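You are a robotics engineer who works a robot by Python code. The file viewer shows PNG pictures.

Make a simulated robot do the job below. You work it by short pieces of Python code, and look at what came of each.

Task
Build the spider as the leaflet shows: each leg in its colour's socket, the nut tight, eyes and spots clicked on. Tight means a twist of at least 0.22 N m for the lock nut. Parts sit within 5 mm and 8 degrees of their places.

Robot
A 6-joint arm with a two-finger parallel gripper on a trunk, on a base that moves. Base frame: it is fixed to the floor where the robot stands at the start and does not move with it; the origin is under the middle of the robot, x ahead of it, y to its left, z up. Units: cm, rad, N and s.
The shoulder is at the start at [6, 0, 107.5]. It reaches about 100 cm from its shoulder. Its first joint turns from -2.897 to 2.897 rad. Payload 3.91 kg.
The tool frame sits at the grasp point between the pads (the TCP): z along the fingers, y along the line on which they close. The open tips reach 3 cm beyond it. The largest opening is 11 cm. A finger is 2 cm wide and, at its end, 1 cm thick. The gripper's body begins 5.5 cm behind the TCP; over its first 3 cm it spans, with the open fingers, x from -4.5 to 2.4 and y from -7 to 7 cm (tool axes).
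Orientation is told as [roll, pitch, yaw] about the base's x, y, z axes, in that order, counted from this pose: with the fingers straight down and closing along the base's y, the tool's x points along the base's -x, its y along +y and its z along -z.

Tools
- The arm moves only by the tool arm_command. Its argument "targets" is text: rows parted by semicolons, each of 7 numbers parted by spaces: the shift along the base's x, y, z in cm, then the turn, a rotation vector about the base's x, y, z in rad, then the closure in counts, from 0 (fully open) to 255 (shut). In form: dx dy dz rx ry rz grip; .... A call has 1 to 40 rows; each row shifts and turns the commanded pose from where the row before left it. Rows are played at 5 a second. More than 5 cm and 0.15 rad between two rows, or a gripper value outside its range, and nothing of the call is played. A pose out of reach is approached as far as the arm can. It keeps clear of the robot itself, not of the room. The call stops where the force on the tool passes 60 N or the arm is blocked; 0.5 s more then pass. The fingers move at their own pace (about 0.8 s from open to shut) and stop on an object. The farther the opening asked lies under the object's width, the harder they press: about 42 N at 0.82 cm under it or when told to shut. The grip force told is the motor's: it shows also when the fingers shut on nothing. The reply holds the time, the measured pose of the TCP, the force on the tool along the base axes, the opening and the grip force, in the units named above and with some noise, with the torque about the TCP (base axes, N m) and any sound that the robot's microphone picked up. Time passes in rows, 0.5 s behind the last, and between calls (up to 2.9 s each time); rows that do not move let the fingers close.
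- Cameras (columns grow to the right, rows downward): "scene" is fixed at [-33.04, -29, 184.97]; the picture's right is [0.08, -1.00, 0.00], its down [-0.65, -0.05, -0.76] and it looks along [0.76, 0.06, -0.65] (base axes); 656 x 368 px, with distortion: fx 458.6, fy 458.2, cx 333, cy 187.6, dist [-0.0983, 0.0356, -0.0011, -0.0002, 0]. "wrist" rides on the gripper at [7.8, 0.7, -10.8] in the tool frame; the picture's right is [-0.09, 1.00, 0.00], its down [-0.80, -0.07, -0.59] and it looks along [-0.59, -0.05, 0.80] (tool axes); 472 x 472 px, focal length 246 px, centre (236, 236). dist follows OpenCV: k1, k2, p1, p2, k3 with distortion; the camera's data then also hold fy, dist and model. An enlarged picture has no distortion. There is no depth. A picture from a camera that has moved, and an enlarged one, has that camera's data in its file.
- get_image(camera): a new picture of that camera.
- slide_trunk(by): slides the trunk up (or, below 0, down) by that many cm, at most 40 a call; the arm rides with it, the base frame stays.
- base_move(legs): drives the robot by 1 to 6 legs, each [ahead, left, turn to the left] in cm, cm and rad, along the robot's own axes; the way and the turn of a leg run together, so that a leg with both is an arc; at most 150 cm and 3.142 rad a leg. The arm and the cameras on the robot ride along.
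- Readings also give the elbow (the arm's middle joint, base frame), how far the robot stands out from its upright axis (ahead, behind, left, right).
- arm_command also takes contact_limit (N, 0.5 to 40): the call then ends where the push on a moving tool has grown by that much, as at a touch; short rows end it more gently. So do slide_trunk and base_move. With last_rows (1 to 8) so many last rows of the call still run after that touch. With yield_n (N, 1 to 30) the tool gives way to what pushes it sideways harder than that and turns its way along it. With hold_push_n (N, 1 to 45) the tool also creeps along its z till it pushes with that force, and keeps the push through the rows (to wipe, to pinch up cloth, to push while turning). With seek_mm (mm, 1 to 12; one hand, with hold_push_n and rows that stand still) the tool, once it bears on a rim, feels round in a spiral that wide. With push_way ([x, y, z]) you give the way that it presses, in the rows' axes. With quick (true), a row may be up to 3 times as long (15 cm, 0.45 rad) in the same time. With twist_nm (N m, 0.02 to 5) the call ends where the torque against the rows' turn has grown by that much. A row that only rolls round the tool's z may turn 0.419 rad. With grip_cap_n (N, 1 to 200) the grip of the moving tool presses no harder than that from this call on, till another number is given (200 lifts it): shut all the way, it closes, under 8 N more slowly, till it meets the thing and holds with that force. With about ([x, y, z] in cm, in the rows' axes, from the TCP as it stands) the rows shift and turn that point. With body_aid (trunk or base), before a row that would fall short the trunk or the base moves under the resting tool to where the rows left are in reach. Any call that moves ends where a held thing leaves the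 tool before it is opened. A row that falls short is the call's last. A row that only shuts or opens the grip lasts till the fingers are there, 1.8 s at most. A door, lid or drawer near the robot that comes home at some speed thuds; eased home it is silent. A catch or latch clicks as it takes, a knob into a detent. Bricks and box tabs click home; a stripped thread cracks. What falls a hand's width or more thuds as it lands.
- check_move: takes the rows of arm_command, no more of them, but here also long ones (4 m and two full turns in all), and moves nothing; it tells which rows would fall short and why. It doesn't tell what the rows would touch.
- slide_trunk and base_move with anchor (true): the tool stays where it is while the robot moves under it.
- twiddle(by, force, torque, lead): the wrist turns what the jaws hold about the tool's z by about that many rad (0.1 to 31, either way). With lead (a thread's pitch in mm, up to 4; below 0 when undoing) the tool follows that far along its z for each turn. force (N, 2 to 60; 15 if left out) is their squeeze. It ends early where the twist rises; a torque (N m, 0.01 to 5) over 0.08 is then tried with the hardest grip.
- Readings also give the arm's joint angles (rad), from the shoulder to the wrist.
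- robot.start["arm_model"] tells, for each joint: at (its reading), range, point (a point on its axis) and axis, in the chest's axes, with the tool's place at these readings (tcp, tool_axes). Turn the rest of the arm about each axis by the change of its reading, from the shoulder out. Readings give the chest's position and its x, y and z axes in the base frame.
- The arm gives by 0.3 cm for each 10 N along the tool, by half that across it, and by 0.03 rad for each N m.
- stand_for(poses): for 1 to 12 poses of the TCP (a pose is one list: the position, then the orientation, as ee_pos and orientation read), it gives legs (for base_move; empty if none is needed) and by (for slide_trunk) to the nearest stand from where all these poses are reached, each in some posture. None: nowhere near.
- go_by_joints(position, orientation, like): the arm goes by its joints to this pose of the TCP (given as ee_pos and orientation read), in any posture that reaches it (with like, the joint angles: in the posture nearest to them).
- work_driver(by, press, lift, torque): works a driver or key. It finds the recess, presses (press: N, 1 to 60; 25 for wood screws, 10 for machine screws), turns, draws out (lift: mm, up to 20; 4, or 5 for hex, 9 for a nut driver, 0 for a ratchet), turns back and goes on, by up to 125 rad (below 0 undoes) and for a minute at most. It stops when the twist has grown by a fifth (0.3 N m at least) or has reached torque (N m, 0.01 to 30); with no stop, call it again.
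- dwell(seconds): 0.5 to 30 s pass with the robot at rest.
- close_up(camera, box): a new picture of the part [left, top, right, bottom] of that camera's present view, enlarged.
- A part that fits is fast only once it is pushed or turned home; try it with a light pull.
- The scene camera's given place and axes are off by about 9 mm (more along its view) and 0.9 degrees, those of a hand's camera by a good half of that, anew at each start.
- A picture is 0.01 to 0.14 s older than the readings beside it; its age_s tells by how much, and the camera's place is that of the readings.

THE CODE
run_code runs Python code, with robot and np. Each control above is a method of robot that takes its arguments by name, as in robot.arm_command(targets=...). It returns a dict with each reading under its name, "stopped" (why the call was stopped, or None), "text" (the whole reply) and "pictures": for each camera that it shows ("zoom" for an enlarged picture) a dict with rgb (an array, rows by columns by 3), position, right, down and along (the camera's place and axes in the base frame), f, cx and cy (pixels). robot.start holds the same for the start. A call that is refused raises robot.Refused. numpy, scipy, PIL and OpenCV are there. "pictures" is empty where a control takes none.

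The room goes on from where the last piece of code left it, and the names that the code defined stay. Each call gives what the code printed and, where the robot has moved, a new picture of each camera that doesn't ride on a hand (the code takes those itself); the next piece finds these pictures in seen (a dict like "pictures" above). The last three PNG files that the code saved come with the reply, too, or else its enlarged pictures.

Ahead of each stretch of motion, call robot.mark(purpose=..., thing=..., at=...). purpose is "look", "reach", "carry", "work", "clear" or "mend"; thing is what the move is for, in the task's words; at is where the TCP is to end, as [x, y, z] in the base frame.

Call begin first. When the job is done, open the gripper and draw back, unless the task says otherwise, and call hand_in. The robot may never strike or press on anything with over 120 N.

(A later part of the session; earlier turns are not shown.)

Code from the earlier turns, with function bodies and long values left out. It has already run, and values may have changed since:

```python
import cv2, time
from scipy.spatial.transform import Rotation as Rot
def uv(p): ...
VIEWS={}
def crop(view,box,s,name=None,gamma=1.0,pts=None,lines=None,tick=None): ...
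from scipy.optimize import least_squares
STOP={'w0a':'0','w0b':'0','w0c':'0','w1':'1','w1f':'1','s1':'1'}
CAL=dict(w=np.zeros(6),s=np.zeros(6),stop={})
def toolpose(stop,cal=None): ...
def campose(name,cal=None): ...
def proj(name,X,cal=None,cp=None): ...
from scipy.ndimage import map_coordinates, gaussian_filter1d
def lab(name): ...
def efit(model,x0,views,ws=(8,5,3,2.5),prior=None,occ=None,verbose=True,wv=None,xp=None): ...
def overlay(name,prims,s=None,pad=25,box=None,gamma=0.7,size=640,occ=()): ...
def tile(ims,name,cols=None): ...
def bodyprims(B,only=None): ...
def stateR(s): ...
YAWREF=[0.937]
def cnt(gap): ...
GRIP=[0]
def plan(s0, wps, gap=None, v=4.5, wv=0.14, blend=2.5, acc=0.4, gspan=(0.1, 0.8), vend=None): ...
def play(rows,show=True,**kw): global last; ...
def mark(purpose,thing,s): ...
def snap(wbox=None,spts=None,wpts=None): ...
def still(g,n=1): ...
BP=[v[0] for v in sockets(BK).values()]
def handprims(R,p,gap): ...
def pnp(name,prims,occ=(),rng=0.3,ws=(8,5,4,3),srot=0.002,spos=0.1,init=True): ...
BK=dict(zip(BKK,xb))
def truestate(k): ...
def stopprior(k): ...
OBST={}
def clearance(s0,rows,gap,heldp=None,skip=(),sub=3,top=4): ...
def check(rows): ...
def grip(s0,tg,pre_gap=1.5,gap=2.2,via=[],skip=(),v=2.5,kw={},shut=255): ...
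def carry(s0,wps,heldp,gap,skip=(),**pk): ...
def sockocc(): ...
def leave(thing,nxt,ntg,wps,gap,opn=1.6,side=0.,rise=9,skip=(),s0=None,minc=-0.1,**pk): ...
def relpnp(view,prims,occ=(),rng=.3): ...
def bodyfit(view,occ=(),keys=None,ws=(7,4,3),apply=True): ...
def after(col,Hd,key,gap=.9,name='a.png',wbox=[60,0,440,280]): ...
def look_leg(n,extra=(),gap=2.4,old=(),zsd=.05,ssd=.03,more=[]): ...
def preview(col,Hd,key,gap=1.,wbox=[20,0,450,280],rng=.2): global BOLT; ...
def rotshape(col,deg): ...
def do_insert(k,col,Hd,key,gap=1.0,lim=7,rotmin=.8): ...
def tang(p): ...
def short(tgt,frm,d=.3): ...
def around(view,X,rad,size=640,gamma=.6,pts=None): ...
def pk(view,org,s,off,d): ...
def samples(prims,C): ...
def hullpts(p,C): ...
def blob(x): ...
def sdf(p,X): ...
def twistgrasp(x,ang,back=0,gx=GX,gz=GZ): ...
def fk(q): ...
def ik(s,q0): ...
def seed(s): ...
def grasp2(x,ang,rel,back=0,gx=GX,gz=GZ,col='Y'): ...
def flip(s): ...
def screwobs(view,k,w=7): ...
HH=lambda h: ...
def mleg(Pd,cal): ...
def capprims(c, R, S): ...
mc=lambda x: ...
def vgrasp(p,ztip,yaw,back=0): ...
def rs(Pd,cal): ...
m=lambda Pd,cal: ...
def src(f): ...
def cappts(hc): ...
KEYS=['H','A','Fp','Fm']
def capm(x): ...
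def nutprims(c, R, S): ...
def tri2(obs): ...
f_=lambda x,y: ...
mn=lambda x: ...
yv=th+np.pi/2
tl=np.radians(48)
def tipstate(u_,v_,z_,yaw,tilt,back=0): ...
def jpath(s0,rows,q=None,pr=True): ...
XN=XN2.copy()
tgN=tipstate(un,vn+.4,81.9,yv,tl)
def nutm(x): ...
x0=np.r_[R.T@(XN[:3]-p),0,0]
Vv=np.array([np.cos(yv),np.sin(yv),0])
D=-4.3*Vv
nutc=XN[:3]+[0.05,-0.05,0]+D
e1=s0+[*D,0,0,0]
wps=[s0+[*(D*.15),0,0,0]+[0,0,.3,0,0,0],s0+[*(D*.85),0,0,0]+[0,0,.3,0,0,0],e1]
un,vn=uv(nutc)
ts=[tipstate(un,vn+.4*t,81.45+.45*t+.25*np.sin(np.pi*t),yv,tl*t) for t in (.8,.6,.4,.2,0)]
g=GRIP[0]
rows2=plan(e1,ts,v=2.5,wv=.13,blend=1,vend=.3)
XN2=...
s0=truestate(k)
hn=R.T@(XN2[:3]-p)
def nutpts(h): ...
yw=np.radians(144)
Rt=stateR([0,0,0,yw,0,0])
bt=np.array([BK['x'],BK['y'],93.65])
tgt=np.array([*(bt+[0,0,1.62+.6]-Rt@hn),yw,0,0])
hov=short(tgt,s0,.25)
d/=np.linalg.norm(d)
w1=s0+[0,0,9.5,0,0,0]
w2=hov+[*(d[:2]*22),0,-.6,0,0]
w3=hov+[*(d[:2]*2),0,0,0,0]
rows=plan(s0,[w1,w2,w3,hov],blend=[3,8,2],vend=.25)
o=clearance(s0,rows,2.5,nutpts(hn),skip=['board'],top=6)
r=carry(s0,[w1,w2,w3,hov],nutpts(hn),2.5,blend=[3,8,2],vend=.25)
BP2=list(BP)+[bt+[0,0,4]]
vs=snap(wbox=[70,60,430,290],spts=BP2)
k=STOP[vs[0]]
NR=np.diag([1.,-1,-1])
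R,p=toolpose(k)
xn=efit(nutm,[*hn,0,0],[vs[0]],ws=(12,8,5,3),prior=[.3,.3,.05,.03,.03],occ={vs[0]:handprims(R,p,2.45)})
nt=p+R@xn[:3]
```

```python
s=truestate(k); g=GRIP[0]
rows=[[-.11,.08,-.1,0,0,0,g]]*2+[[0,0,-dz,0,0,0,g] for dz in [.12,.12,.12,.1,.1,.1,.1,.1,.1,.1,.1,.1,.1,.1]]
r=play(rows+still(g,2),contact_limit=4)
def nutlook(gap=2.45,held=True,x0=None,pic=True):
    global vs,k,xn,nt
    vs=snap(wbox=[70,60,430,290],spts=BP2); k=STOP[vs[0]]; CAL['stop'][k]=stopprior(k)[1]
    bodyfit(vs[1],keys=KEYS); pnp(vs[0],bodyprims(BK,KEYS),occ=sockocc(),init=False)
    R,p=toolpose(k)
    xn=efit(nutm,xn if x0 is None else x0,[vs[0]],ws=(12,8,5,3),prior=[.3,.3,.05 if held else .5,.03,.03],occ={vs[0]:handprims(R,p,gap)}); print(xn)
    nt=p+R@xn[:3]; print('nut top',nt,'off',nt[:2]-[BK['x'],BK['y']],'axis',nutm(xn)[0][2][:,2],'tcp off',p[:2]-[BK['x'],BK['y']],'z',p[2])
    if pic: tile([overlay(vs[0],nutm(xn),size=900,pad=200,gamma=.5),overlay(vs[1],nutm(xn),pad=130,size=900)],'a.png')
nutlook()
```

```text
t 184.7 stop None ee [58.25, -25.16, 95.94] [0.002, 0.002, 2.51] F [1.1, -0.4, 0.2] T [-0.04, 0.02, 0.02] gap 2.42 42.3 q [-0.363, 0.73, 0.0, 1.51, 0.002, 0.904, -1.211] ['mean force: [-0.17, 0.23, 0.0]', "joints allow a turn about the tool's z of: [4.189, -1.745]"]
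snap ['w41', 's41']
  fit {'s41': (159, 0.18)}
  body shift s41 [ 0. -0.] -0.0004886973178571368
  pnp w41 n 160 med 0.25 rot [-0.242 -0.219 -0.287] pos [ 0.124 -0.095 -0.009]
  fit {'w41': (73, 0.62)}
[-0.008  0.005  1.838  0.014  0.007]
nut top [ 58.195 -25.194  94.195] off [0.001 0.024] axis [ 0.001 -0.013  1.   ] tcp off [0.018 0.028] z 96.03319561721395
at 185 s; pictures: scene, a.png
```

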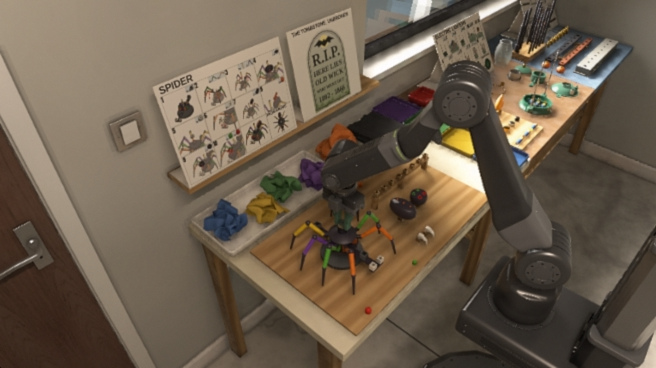

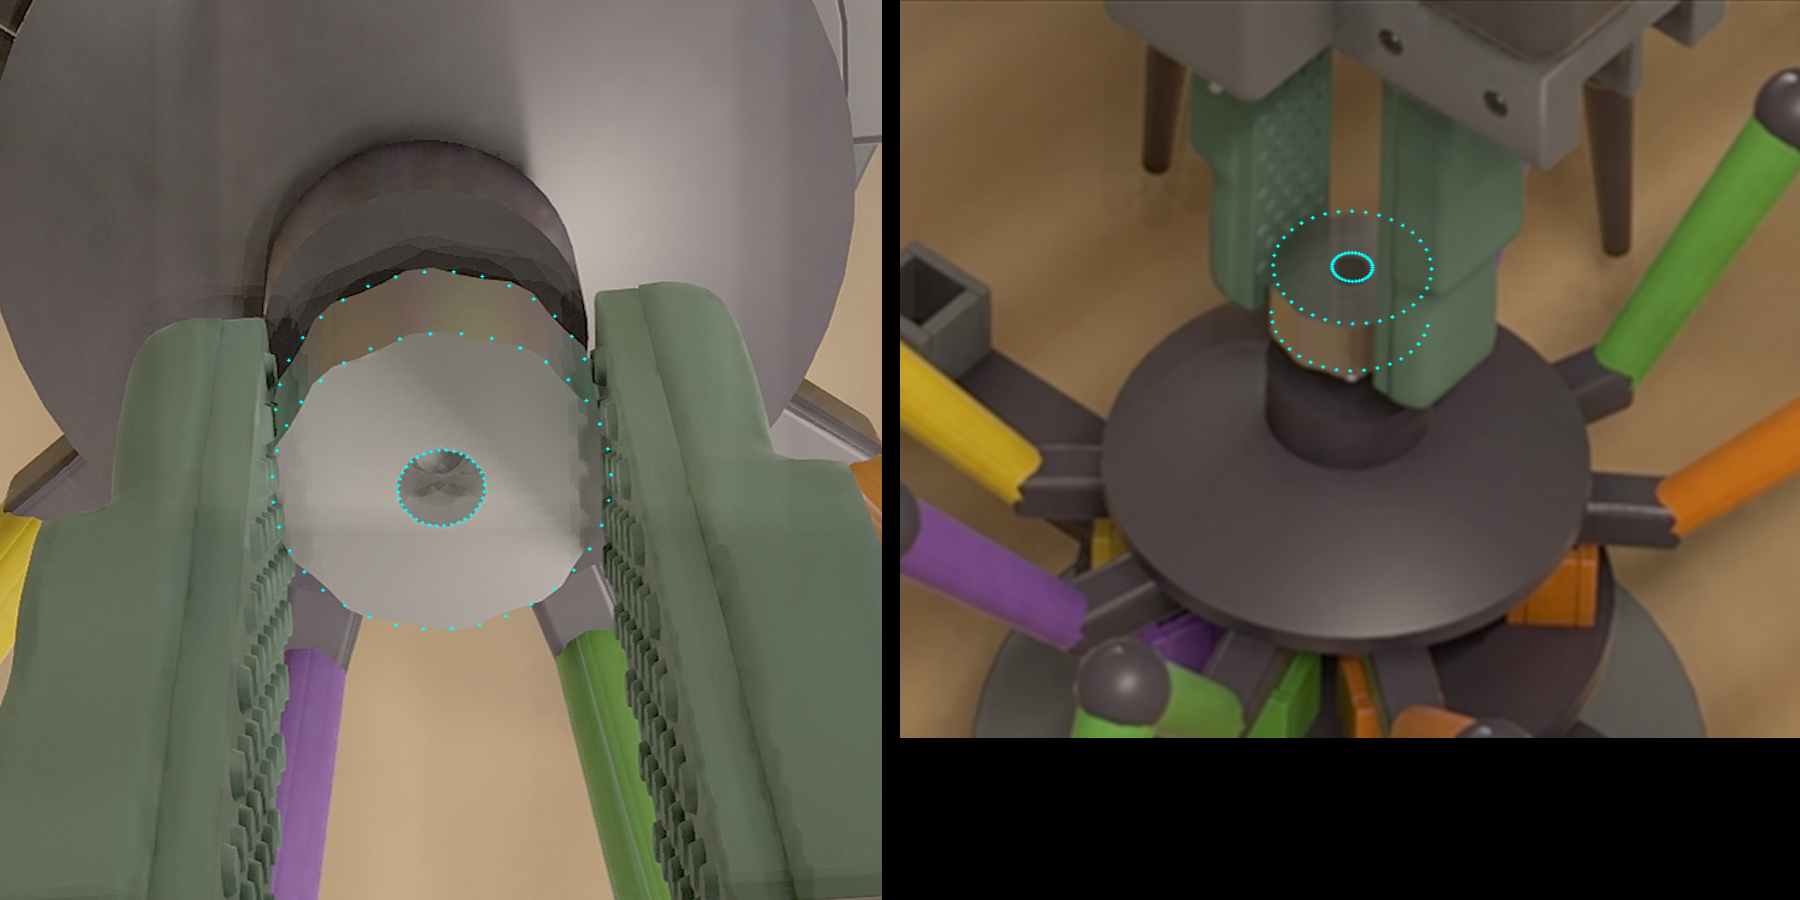

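```python
rows=[[0,0,-.08,0,0,0,g]]*10
r=play(rows+still(g,2),contact_limit=4)
nutlook()
```

```text
t 186.5 stop stopped in row 7: the force on the tool changed by as much as was asked; the commanded pose now lies on the row's line, as far along as the tool got ee [58.2, -25.2, 95.7] [0.002, 0.002, 2.51] F [-0.9, -0.9, -1.2] T [0.03, -0.01, 0.01] gap 2.42 42.3 q [-0.361, 0.735, 0.0, 1.511, 0.002, 0.895, -1.213] ["joints allow a turn about the tool's z of: [4.189, -1.745]", "stopped in row 7: the force on the tool changed by as much as was asked; the commanded pose now lies on the row's line, as far along as the tool got"]
snap ['w42', 's42']
  fit {'s42': (159, 0.18)}
  body shift s42 [0.001 0.002] -0.01327778596203765
  pnp w42 n 160 med 0.26 rot [-0.779  0.193 -0.855] pos [ 0.098  0.01  -0.01 ]
  fit {'w42': (74, 0.59)}
[0.001 0.004 1.835 0.019 0.016]
nut top [ 58.237 -25.24   93.824] off [ 0.043 -0.024] axis [ 0.005 -0.022  1.   ] tcp off [ 0.051 -0.015] z 95.65850605183066
at 187 s; pictures: scene, a.png
```

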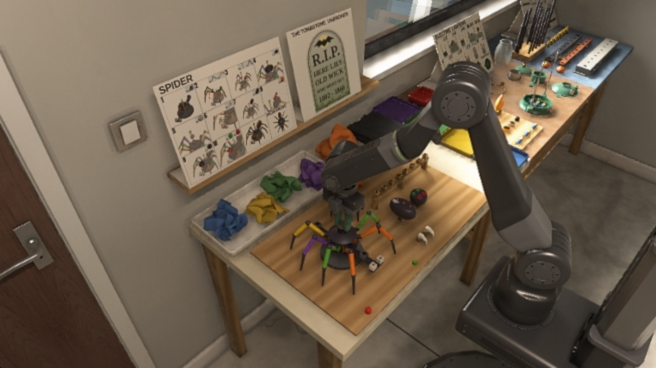

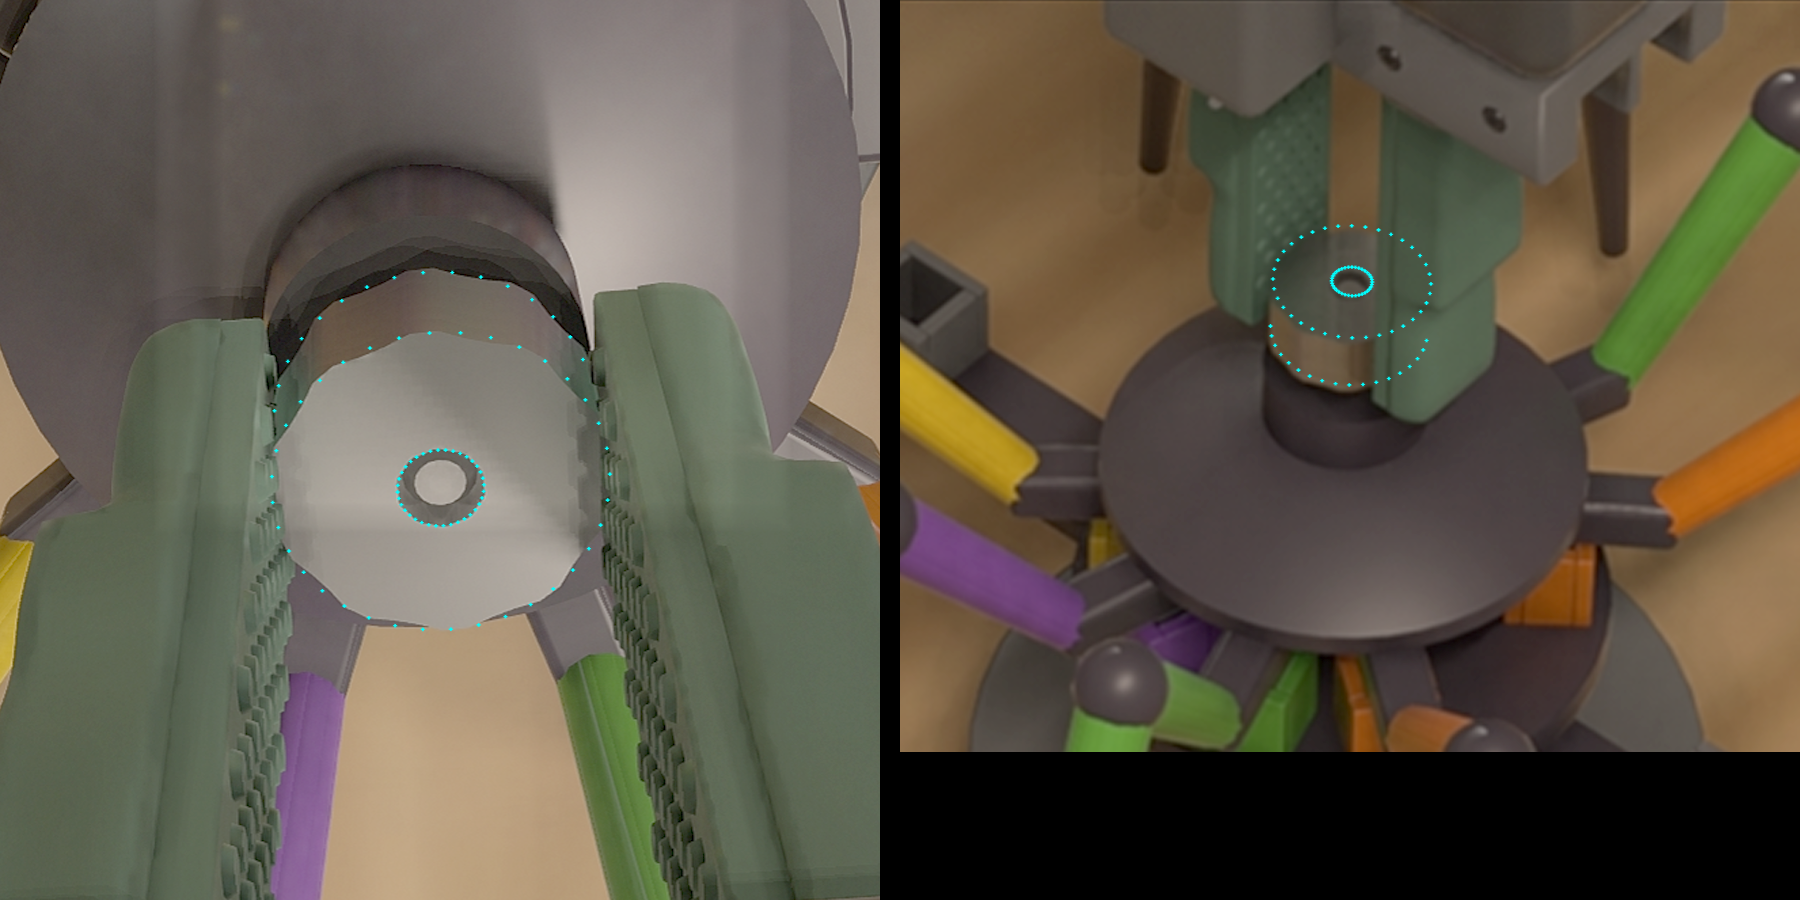

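```python
mark('work','nut',truestate(k)-[0,0,.3,0,0,0])
r=robot.twiddle(by=6.28,force=15,lead=1.0); last=r; print(r['text'])
nutlook(gap=r['finger_gap'],held=False)
```

```text
clock: 205.2
ee_pos: [58.16, -25.09, 95.67]
orientation: [-0.004, -0.006, -0.631]
wrist_force: [-0.6, 0.0, -0.4]
mean force: [0.3, 0.19, -0.32]
wrist_torque: [-0.01, 0.01, -0.01]
finger_gap: 3.86
grasp_force: 0.0
joint angles: [-0.367, 0.737, 0.0, 1.511, -0.003, 0.899, 1.937]
elbow: [45.19, -47.44, 142.78]
trunk travel left (down, up): [-49.0, 5.0]
robot x, y, heading: [34.87, -76.35, 0.939]
stands out: [60.8, 28.0, 28.0, 28.0]
chest position: [35.09, -76.5, 107.43]
chest axes: [[0.5922, 0.8058, -0.0013], [-0.8058, 0.5922, -0.0006], [0.0003, 0.0014, 1.0]]
fingers rolled: 6.283
strokes: 3
snap ['w43', 's43']
  fit {'s43': (159, 0.18)}
  body shift s43 [0.006 0.004] -0.015035419819488192
  pnp w43 n 160 med 0.27 rot [-0.245  0.576 -0.134] pos [-0.016  0.026 -0.14 ]
  fit {'w43': (88, 0.74)}
[-0.01   0.041  1.926  0.018  0.01 ]
nut top [ 58.167 -25.183  93.727] off [-0.033  0.029] axis [0.    0.029 1.   ] tcp off [-0.068  0.017] z 95.65369072419954
at 205 s; pictures: scene, a.png
```

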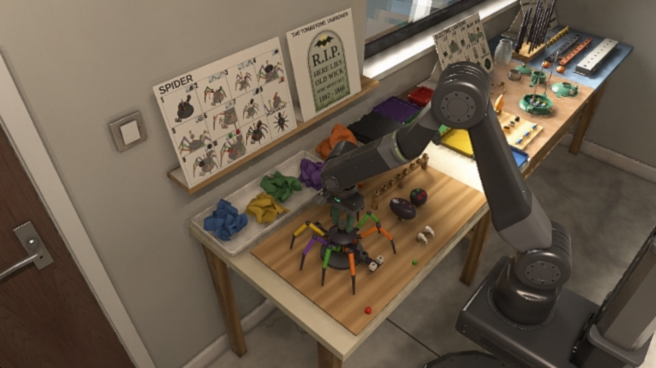

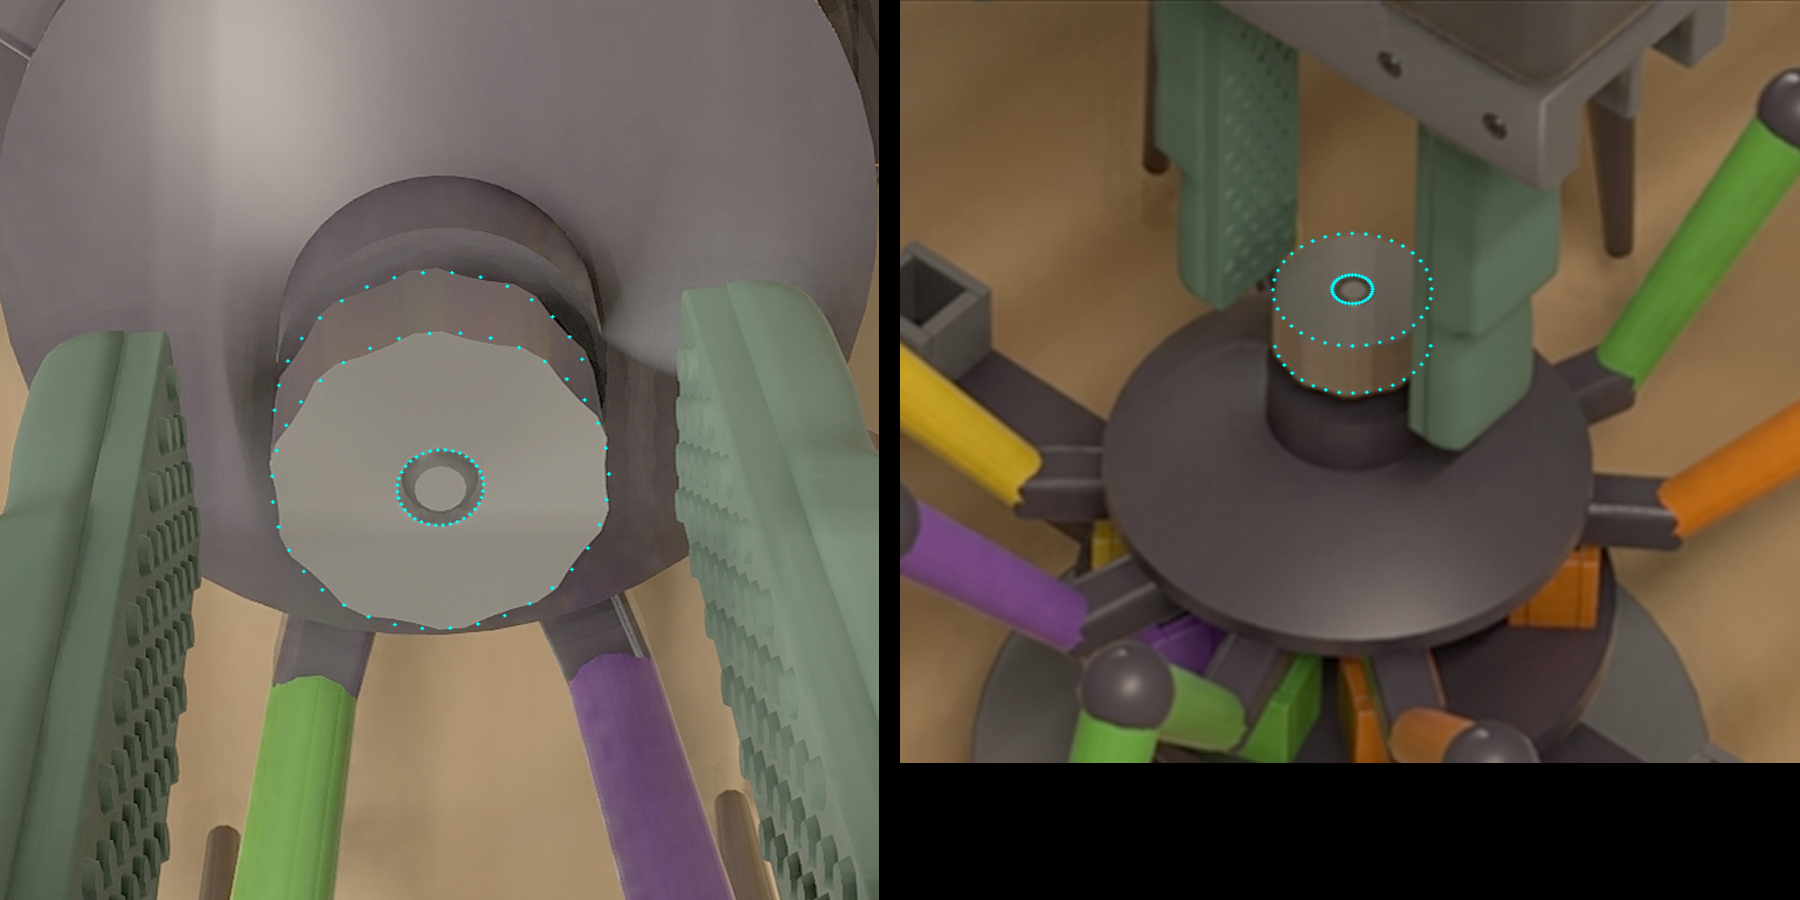

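```python
r=robot.twiddle(by=15,force=15,lead=1.0,torque=0.07); last=r; print(r['text'])
nutlook(gap=r['finger_gap'],held=False)
```

```text
clock: 264.0
ee_pos: [58.21, -25.12, 95.37]
orientation: [-0.021, 0.003, 0.073]
wrist_force: [0.4, 1.1, -0.4]
mean force: [-0.24, -0.08, -0.09]
wrist_torque: [0.01, -0.01, 0.0]
finger_gap: 3.97
grasp_force: 0.1
joint angles: [-0.365, 0.747, 0.0, 1.501, -0.003, 0.913, 1.23]
elbow: [45.65, -47.28, 142.23]
trunk travel left (down, up): [-49.0, 5.0]
robot x, y, heading: [34.87, -76.35, 0.939]
stands out: [61.3, 28.0, 28.0, 28.0]
chest position: [35.1, -76.5, 107.43]
chest axes: [[0.5922, 0.8058, -0.0013], [-0.8058, 0.5922, -0.0006], [0.0003, 0.0014, 1.0]]
fingers rolled: 14.992
strokes: 6
snap ['w44', 's44']
  fit {'s44': (159, 0.17)}
  body shift s44 [0.01  0.009] -0.04290888987046865
  pnp w44 n 108 med 0.28 rot [-1.34   0.415 -0.186] pos [-0.111  0.008 -0.041]
  fit {'w44': (88, 1.52)}
[ 0.048 -0.009  1.914 -0.007  0.009]
nut top [ 58.158 -25.194  93.513] off [-0.052  0.008] axis [-0.007  0.014  1.   ] tcp off [-0.002  0.063] z 95.42599670425646
at 264 s; pictures: scene, a.png
```

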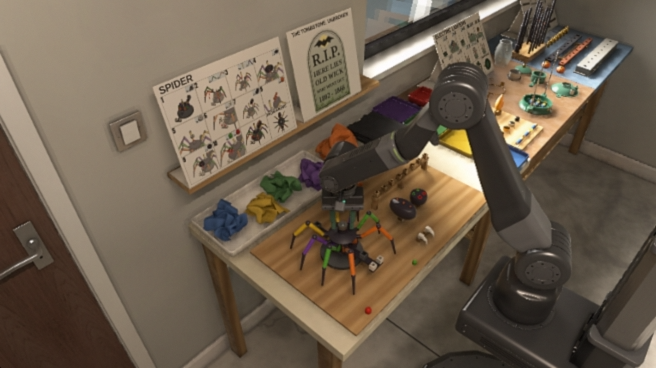

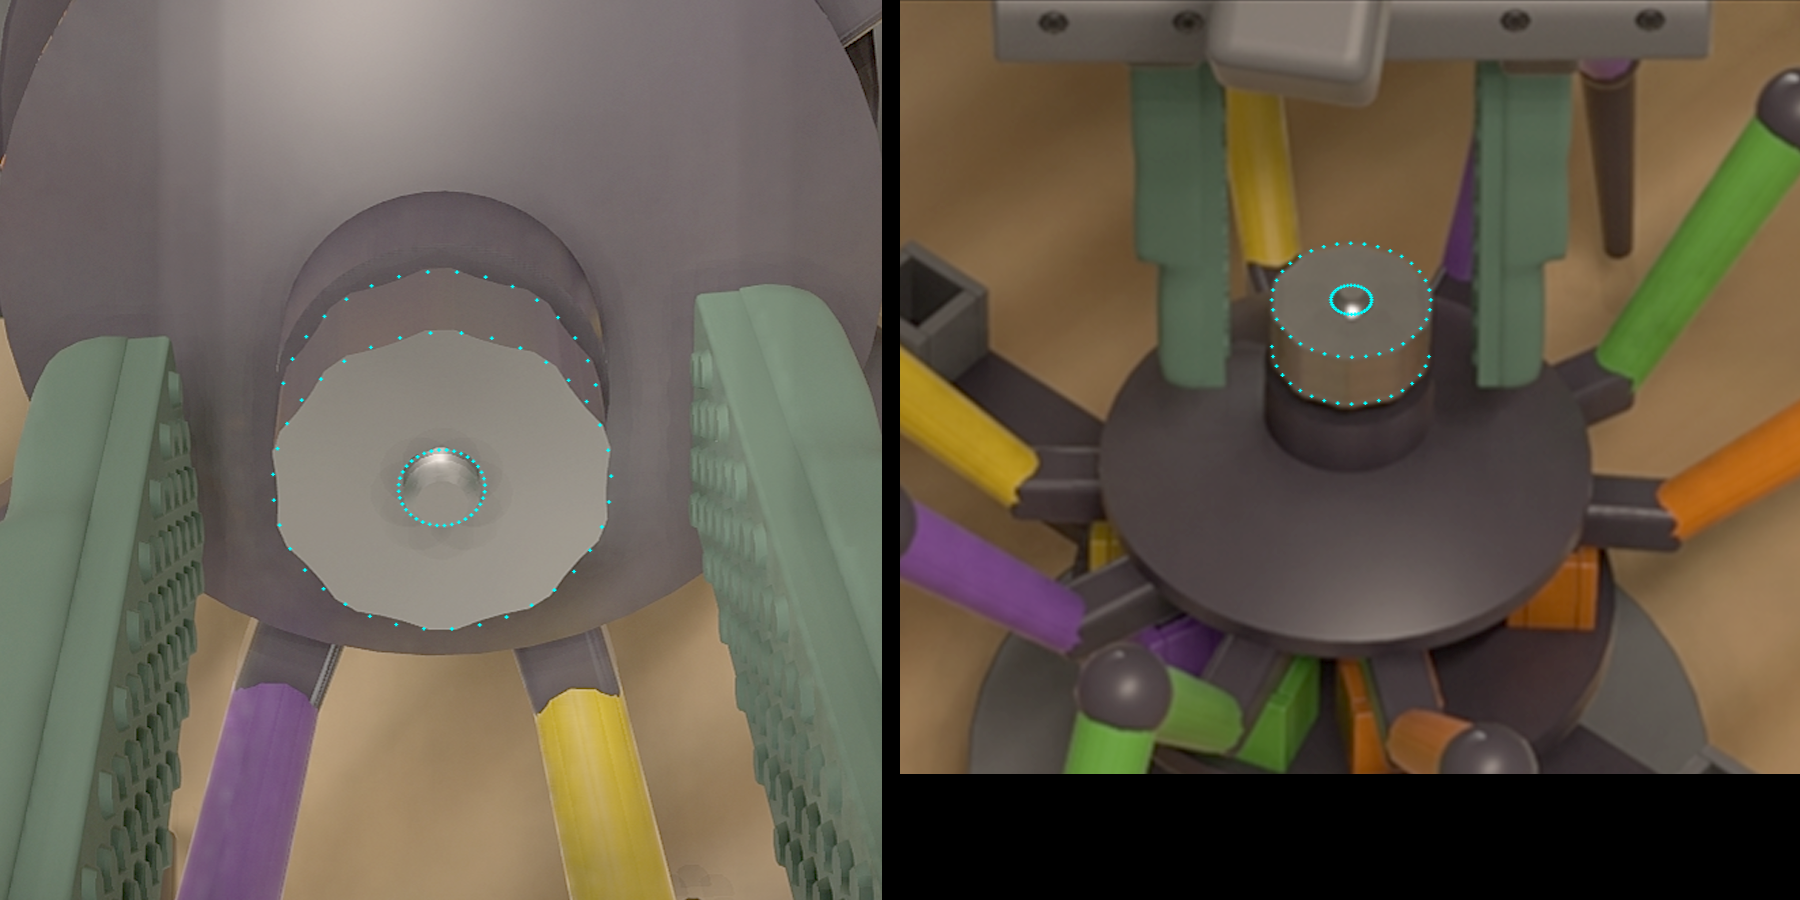

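```python
s=truestate(k); print(s,np.degrees(s[3:]))
t_=np.array([BK['x'],BK['y'],s[2]-.03,s[3],0,0]); rv=Rot.from_matrix(stateR(t_)@stateR(s).T).as_rotvec(); d=(t_-s)[:3]*[.5,.5,1]
r=play([list(d)+list(rv)+[cnt(3.2)]]+still(255,2))
rows=[[0,0,-.0016,0,0,-.1,255]]*16
r=play(rows,twist_nm=0.12); print(r['text'])
```

```text
[ 58.208 -25.14   95.426   0.073  -0.003  -0.022] [ 4.19  -0.167 -1.246]
t 264.9 stop None ee [58.19, -25.25, 95.33] [0.005, -0.005, 0.073] F [-0.9, 0.0, 0.8] T [0.02, 0.01, 0.03] gap 2.43 41.9 q [-0.365, 0.738, 0.0, 1.52, -0.003, 0.876, 1.23] ['mean force: [-0.42, -0.41, 1.31]', "joints allow a turn about the tool's z of: [1.745, -4.189]"]
t 268.5 stop None ee [58.18, -25.23, 95.3] [0.005, -0.005, -1.525] F [-0.4, 2.3, 0.9] T [0.05, 0.0, 0.03] gap 2.43 41.8 q [-0.367, 0.74, 0.0, 1.517, -0.007, 0.887, 2.833] ["joints allow a turn about the tool's z of: [0.175, -5.76]"]
clock: 268.5
ee_pos: [58.18, -25.23, 95.3]
orientation: [0.005, -0.005, -1.525]
wrist_force: [-0.4, 2.3, 0.9]
wrist_torque: [0.05, 0.0, 0.03]
finger_gap: 2.43
grasp_force: 41.8
joint angles: [-0.367, 0.74, 0.0, 1.517, -0.007, 0.887, 2.833]
elbow: [45.37, -47.52, 142.36]
joints allow a turn about the tool's z of: [0.175, -5.76]
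trunk travel left (down, up): [-49.0, 5.0]
robot x, y, heading: [34.87, -76.35, 0.939]
stands out: [64.3, 28.0, 28.0, 28.0]
chest position: [35.09, -76.46, 107.43]
chest axes: [[0.5922, 0.8058, -0.0015], [-0.8058, 0.5922, -0.0008], [0.0002, 0.0017, 1.0]]
at 268 s; pictures: scene
```

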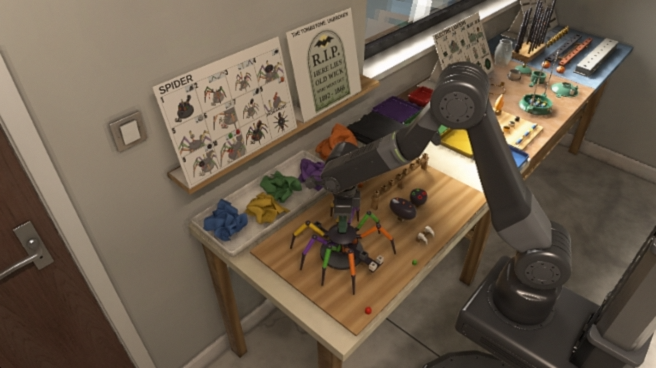

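```python
nutlook(gap=2.43,held=False,pic=False)
back=2*np.pi*.8; n=13
rows=still(cnt(3.4))+[[0,0,0,0,0,back/n,cnt(3.4)]]*n+still(255,2)
r=play(rows)
rows=[[0,0,-.002,0,0,-.125,255]]*40
r=play(rows,twist_nm=0.12)
nutlook(gap=2.43,held=False)
```

```text
snap ['w45', 's45']
  fit {'s45': (159, 0.18)}
  body shift s45 [-0.002 -0.002] -0.008511794362808111
  pnp w45 n 72 med 0.26 rot [-0.038  0.065  0.521] pos [0.012 0.103 0.022]
  fit {'w45': (73, 1.26)}
[-0.02   0.002  1.976  0.003 -0.009]
nut top [ 58.217 -25.22   93.388] off [ 0.008 -0.016] axis [-0.002 -0.003  1.   ] tcp off [-0.005  0.015] z 95.36332592872472
t 273.0 stop None ee [58.15, -25.26, 95.3] [0.002, -0.003, -2.775] F [-0.5, 0.4, 0.8] T [0.02, 0.01, 0.03] gap 2.46 42.2 q [-0.363, 0.74, 0.0, 1.515, 0.003, 0.888, -2.211] ['mean force: [-0.68, 0.67, -0.12]', "joints allow a turn about the tool's z of: [5.061, -0.698]"]
t 279.4 stop stopped in row 26: the torque grew by the amount asked; the commanded pose is now the measured one ee [58.31, -25.15, 95.31] [0.001, -0.002, 0.468] F [-0.9, 0.2, 0.2] T [0.05, 0.03, -0.12] gap 2.46 42.0 q [-0.363, 0.74, 0.0, 1.518, -0.003, 0.88, 0.834] ["joints allow a turn about the tool's z of: [2.094, -3.84]", 'stopped in row 26: the torque grew by the amount asked; the commanded pose is now the measured one']
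snap ['w46', 's46']
  fit {'s46': (159, 0.17)}
  body shift s46 [-0.001 -0.011] -0.042196796801137526
  pnp w46 n 33 med 0.22 rot [-0.076  0.047 -2.153] pos [-0.037 -0.044  0.152]
  fit {'w46': (72, 1.4)}
[ 0.066  0.002  1.913  0.008 -0.012]
nut top [ 58.199 -25.226  93.45 ] off [-0.008 -0.011] axis [0.003 0.009 1.   ] tcp off [0.044 0.011] z 95.36377811264049
at 279 s; pictures: scene, a.png
```

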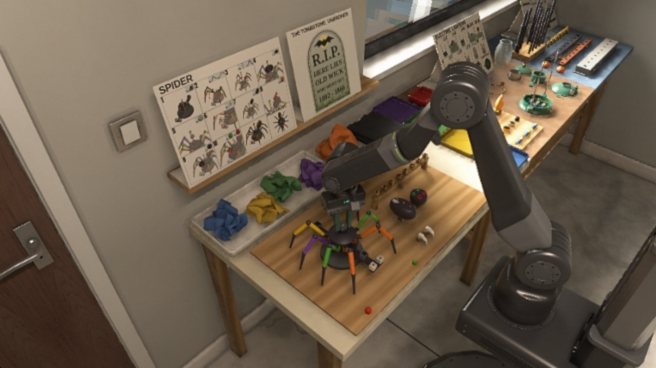

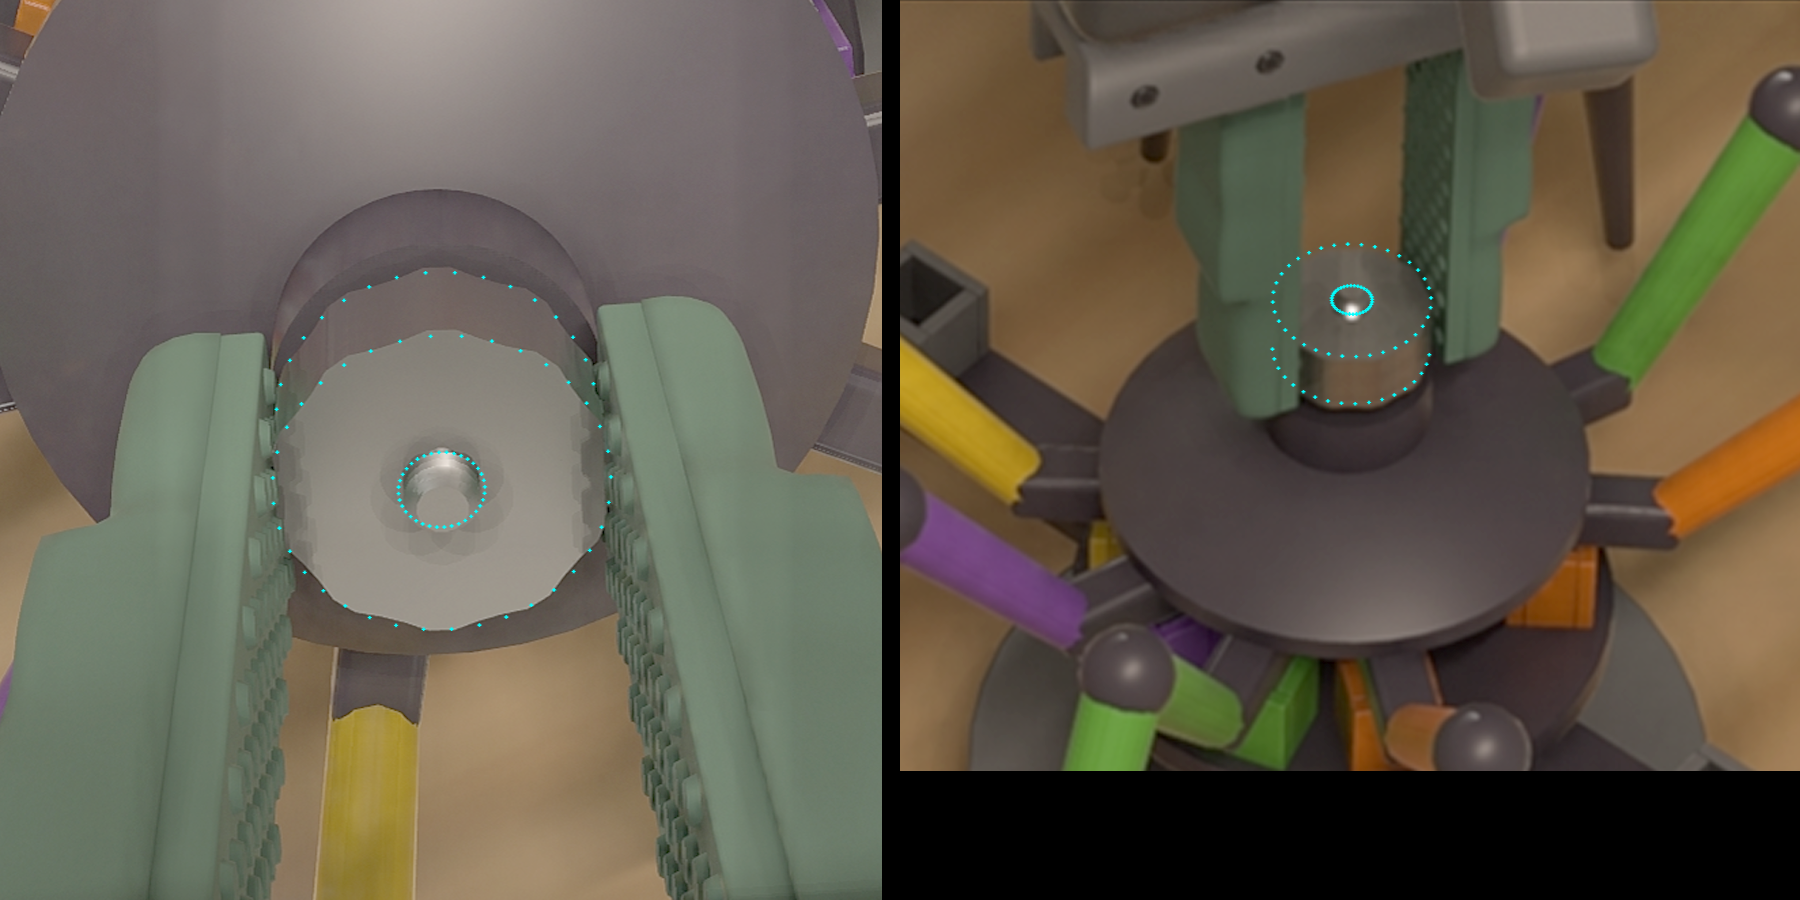

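```python
r=play([[0,0,-.12,0,0,-.004,255]]*2+still(255,2))
T0=r['wrist_torque'][2]; print(T0)
```

```text
t 280.3 stop None ee [58.31, -25.15, 95.31] [0.001, -0.002, 0.47] F [-1.2, -0.4, 7.2] T [0.01, 0.0, 0.01] gap 2.46 41.6 q [-0.363, 0.742, 0.0, 1.517, -0.002, 0.88, 0.833] ['mean force: [-1.55, -1.74, 7.4]', "joints allow a turn about the tool's z of: [2.094, -3.84]"]
0.01
at 280 s; pictures: scene
```

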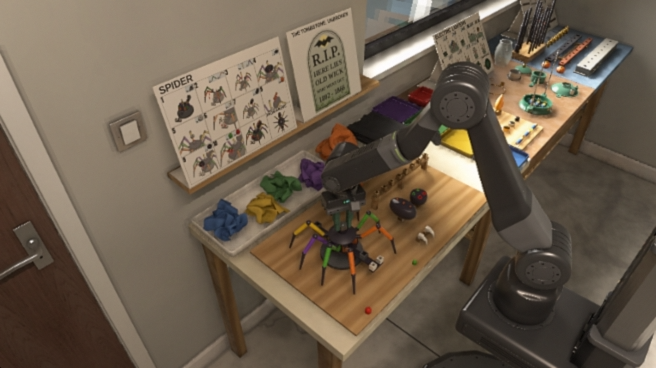

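```python
r=play([[0,0,-.01,0,0,-.0208,255]]*12,twist_nm=0.30)
vs=snap(wbox=[150,120,330,260],spts=BP2); k=STOP[vs[0]]; CAL['stop'][k]=stopprior(k)[1]
_=bodyfit(vs[1],keys=KEYS,ws=(14,9,6,4,3))
print([robot.get_image(camera='wrist').get('wrist_torque') for _ in range(4)])
```

```text
t 283.3 stop None ee [58.32, -25.16, 95.31] [0.004, -0.003, 0.225] F [-1.0, 1.1, 8.8] T [-0.08, 0.02, 0.12] gap 2.46 42.0 q [-0.363, 0.742, 0.0, 1.517, -0.003, 0.88, 1.077] ["joints allow a turn about the tool's z of: [1.92, -4.014]"]
snap ['w47', 's47']
  fit {'s47': (159, 0.17)}
  body shift s47 [0.002 0.002] -0.02007858647359877
[None, None, None, None]
at 283 s; pictures: scene, 1521_zoom.png, 1522_zoom.png, 1523_zoom.png
```

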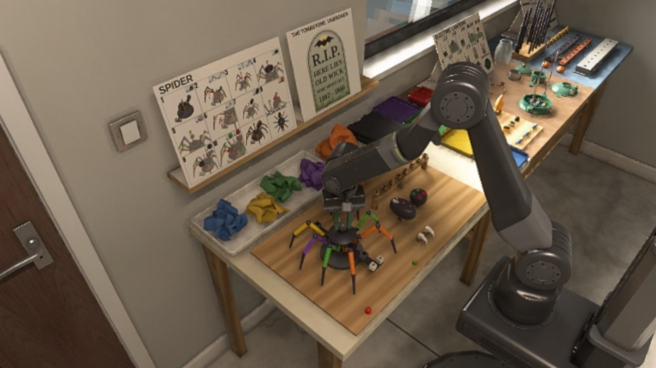

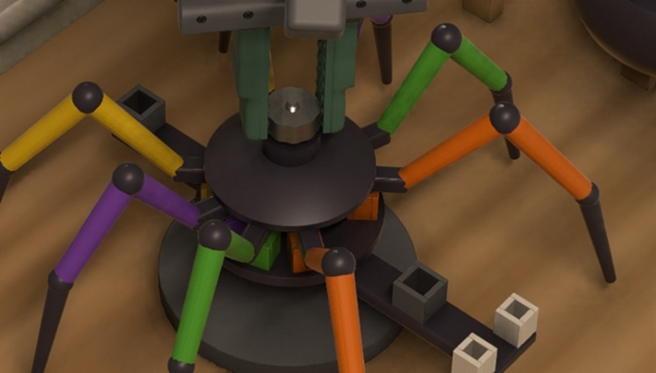

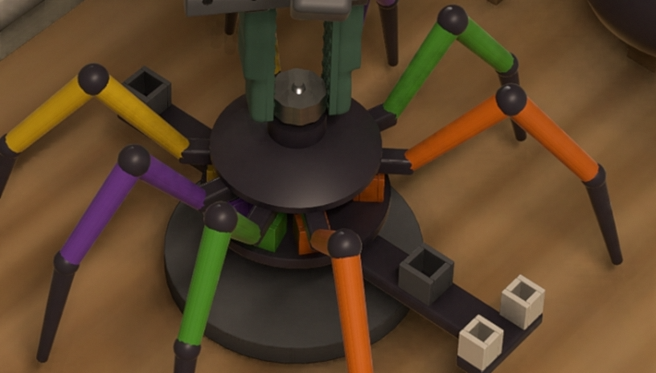

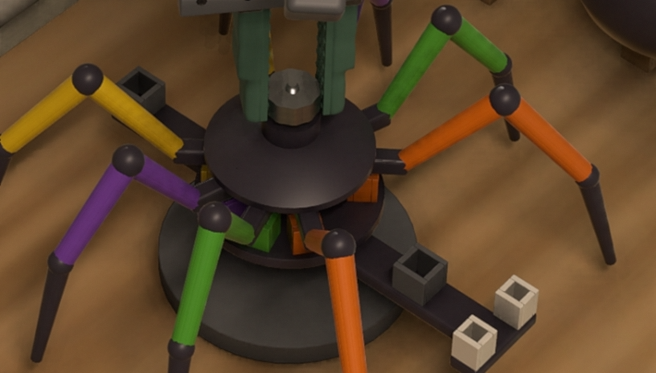

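```python
r=play([[0,0,-.012,0,0,-.0375,255]]*12,twist_nm=0.20)
vs=snap(wbox=[150,120,330,260],spts=BP2); k=STOP[vs[0]]; CAL['stop'][k]=stopprior(k)[1]
_=bodyfit(vs[1],keys=KEYS,ws=(14,9,6,4,3))
def wc(n,box,s=1.,gamma=.6):
    v=VIEWS[n]; f=v['f']/246; ox=v['cx']-236*f; oy=v['cy']-236*f
    return crop(n,[box[0]*f+ox,box[1]*f+oy,box[2]*f+ox,box[3]*f+oy],s,gamma=gamma)
tile([wc(n,[200,165,290,240],1.1) for n in('w46','w47',vs[0])],'a.png')
```

```text
t 286.2 stop None ee [58.32, -25.18, 95.3] [0.001, -0.005, -0.234] F [-0.4, -1.4, 11.2] T [-0.02, 0.04, 0.16] gap 2.46 41.4 q [-0.363, 0.744, 0.0, 1.515, -0.005, 0.881, 1.536] ["joints allow a turn about the tool's z of: [1.396, -4.538]"]
snap ['w48', 's48']
  fit {'s48': (159, 0.17)}
  body shift s48 [0.001 0.002] -0.018647837858931725
at 286 s; pictures: scene, a.png
```

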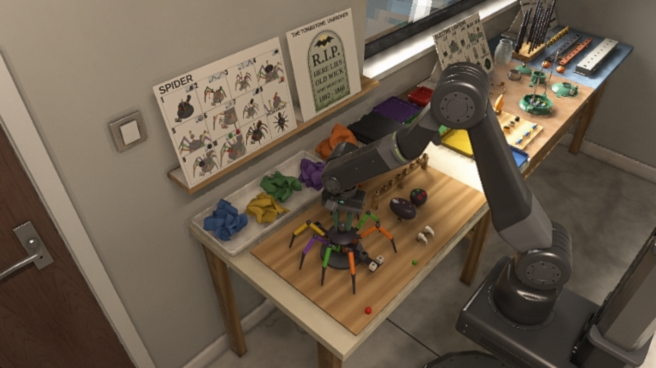

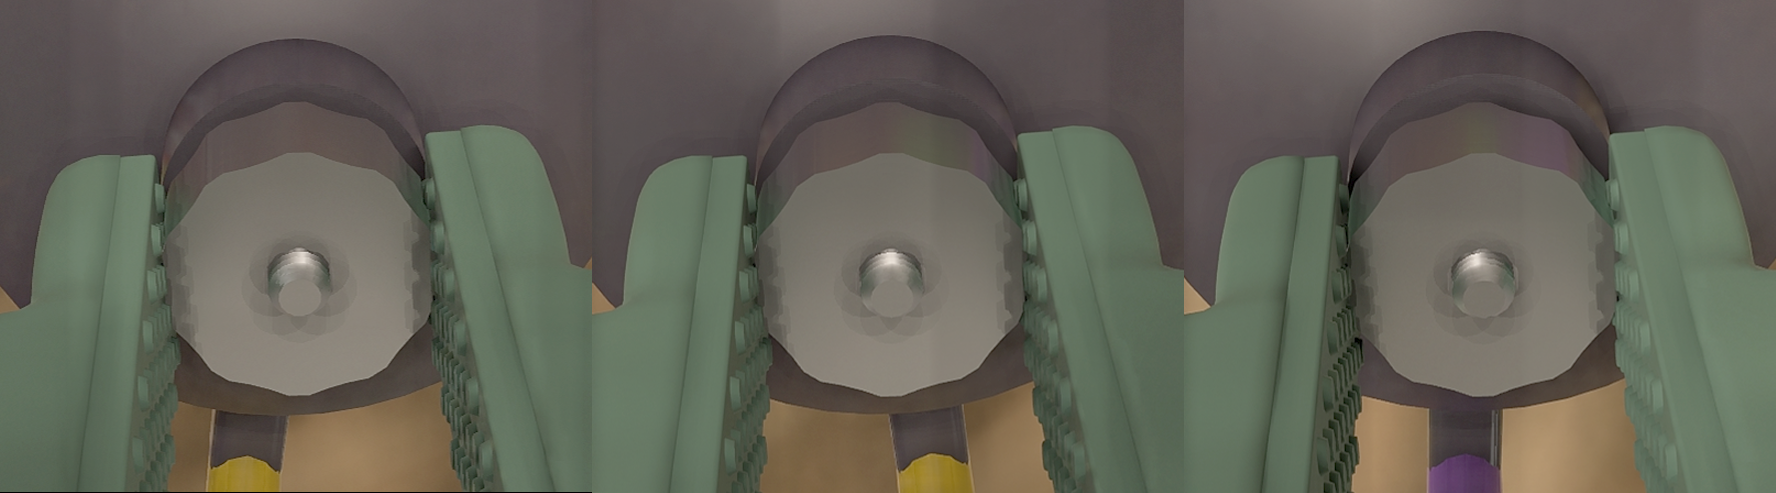

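```python
T=0.16
for i in range(2):
    r=play([[0,0,-.008,0,0,-.054,255]]*12,twist_nm=max(.08,round(0.33-T,2)))
    T=r['wrist_torque'][2]; y0=BK['yaw']
    vs=snap(wbox=[190,160,300,245],spts=BP2); k=STOP[vs[0]]; CAL['stop'][k]=stopprior(k)[1]
    _=bodyfit(vs[1],keys=KEYS,ws=(14,9,6,4,3))
    if r['stopped'] or abs(BK['yaw']-y0)>.01 or T>.28: break
tile([wc(vs[0],[200,165,290,240],1.3),overlay(vs[1],bodyprims(BK,KEYS),size=900)],'a.png')
```

```text
t 289.6 stop None ee [58.32, -25.16, 95.25] [0.003, -0.005, -0.876] F [-0.1, -1.5, 9.6] T [-0.05, 0.07, 0.11] gap 2.41 41.8 q [-0.365, 0.745, 0.0, 1.517, -0.009, 0.88, 2.185] ["joints allow a turn about the tool's z of: [0.698, -5.061]"]
snap ['w49', 's49']
  fit {'s49': (159, 0.18)}
  body shift s49 [0.002 0.004] -0.043558580996651414
t 290.9 stop stopped in row 4: the torque grew by the amount asked; the commanded pose is now the measured one ee [58.32, -25.16, 95.2] [0.0, -0.006, -1.044] F [-0.4, -0.1, 2.4] T [0.04, 0.02, -0.14] gap 2.43 41.9 q [-0.365, 0.747, 0.0, 1.515, -0.007, 0.883, 2.351] ["joints allow a turn about the tool's z of: [0.524, -5.236]", 'stopped in row 4: the torque grew by the amount asked; the commanded pose is now the measured one']
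snap ['w50', 's50']
  fit {'s50': (159, 0.18)}
  body shift s50 [0.001 0.001] -0.013190770091896235
at 291 s; pictures: scene, a.png
```

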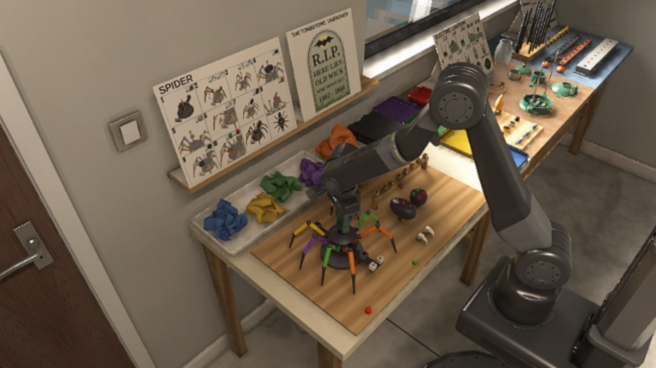

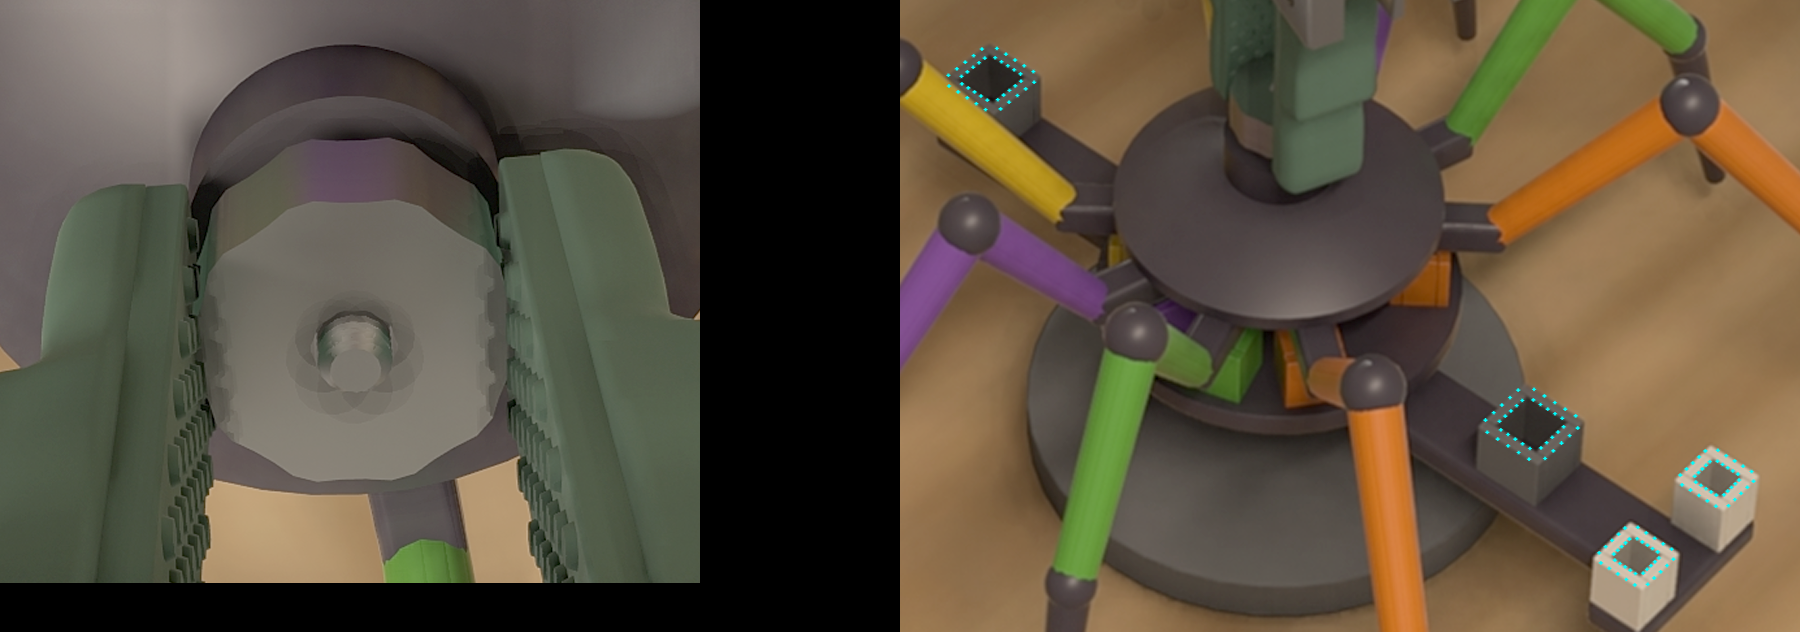

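```python
def lobephase(n):
    # angle of the nut's lobes in the base frame, from its top outline
    R_,p_=campose(n); kk=STOP[n]; R,p=toolpose(kk); c=p+R@[0.03,0,1.93]; L=lab(n); an=np.radians(np.arange(0,360,1.)); rr=np.arange(1.05,1.55,.005)
    best=[]
    for a in an:
        P_=c+np.outer(rr,R@[np.cos(a),np.sin(a),0]); q=proj(n,P_)-.5
        pr=cv2.remap(L,q[None,:,0].astype(np.float32),q[None,:,1].astype(np.float32),cv2.INTER_LINEAR)[0].astype(float); g=np.linalg.norm(gaussian_filter1d(pr,2,axis=0,order=1),axis=1); best.append(rr[g.argmax()])
    best=np.array(best); m=(np.abs(np.sin(an))<.8); A=np.stack([np.ones(360),np.cos(an),np.sin(an),np.cos(2*an),np.cos(10*an),np.sin(10*an)],1)
    s_=least_squares(lambda x:(A[m]@x-best[m]),[1.3,0,0,0,0,0],loss='cauchy',f_scale=.015).x
    return np.degrees(np.arctan2(s_[5],s_[4]))/10, np.hypot(s_[4],s_[5])
for n in('w44','w45','w46','w47','w48','w49','w50'): print(n,lobephase(n),np.degrees(truestate(STOP[n])[3]))
tile([wc(n,[200,165,290,240],1.1) for n in('w48','w49','w50')],'a.png')
```

```text
w44 (np.float64(2.8335237681934378), np.float64(0.028369442233140942)) 4.189977447724753
w45 (np.float64(3.1067324925280855), np.float64(0.02924185746853336)) 272.7263658497037
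w46 (np.float64(3.6477237436347765), np.float64(0.02903160217308325)) 26.749626961747765
w47 (np.float64(3.5951263799043565), np.float64(0.028965487024520065)) 12.89193680735944
w48 (np.float64(3.7299806027290523), np.float64(0.0286345714698135)) -13.31634079990845
w49 (np.float64(-9.178515043879539), np.float64(0.029027889470663603)) 309.84763767067204
w50 (np.float64(-14.42080546440595), np.float64(0.02880642845182639)) 300.1901187960673
at 291 s; pictures: a.png
```

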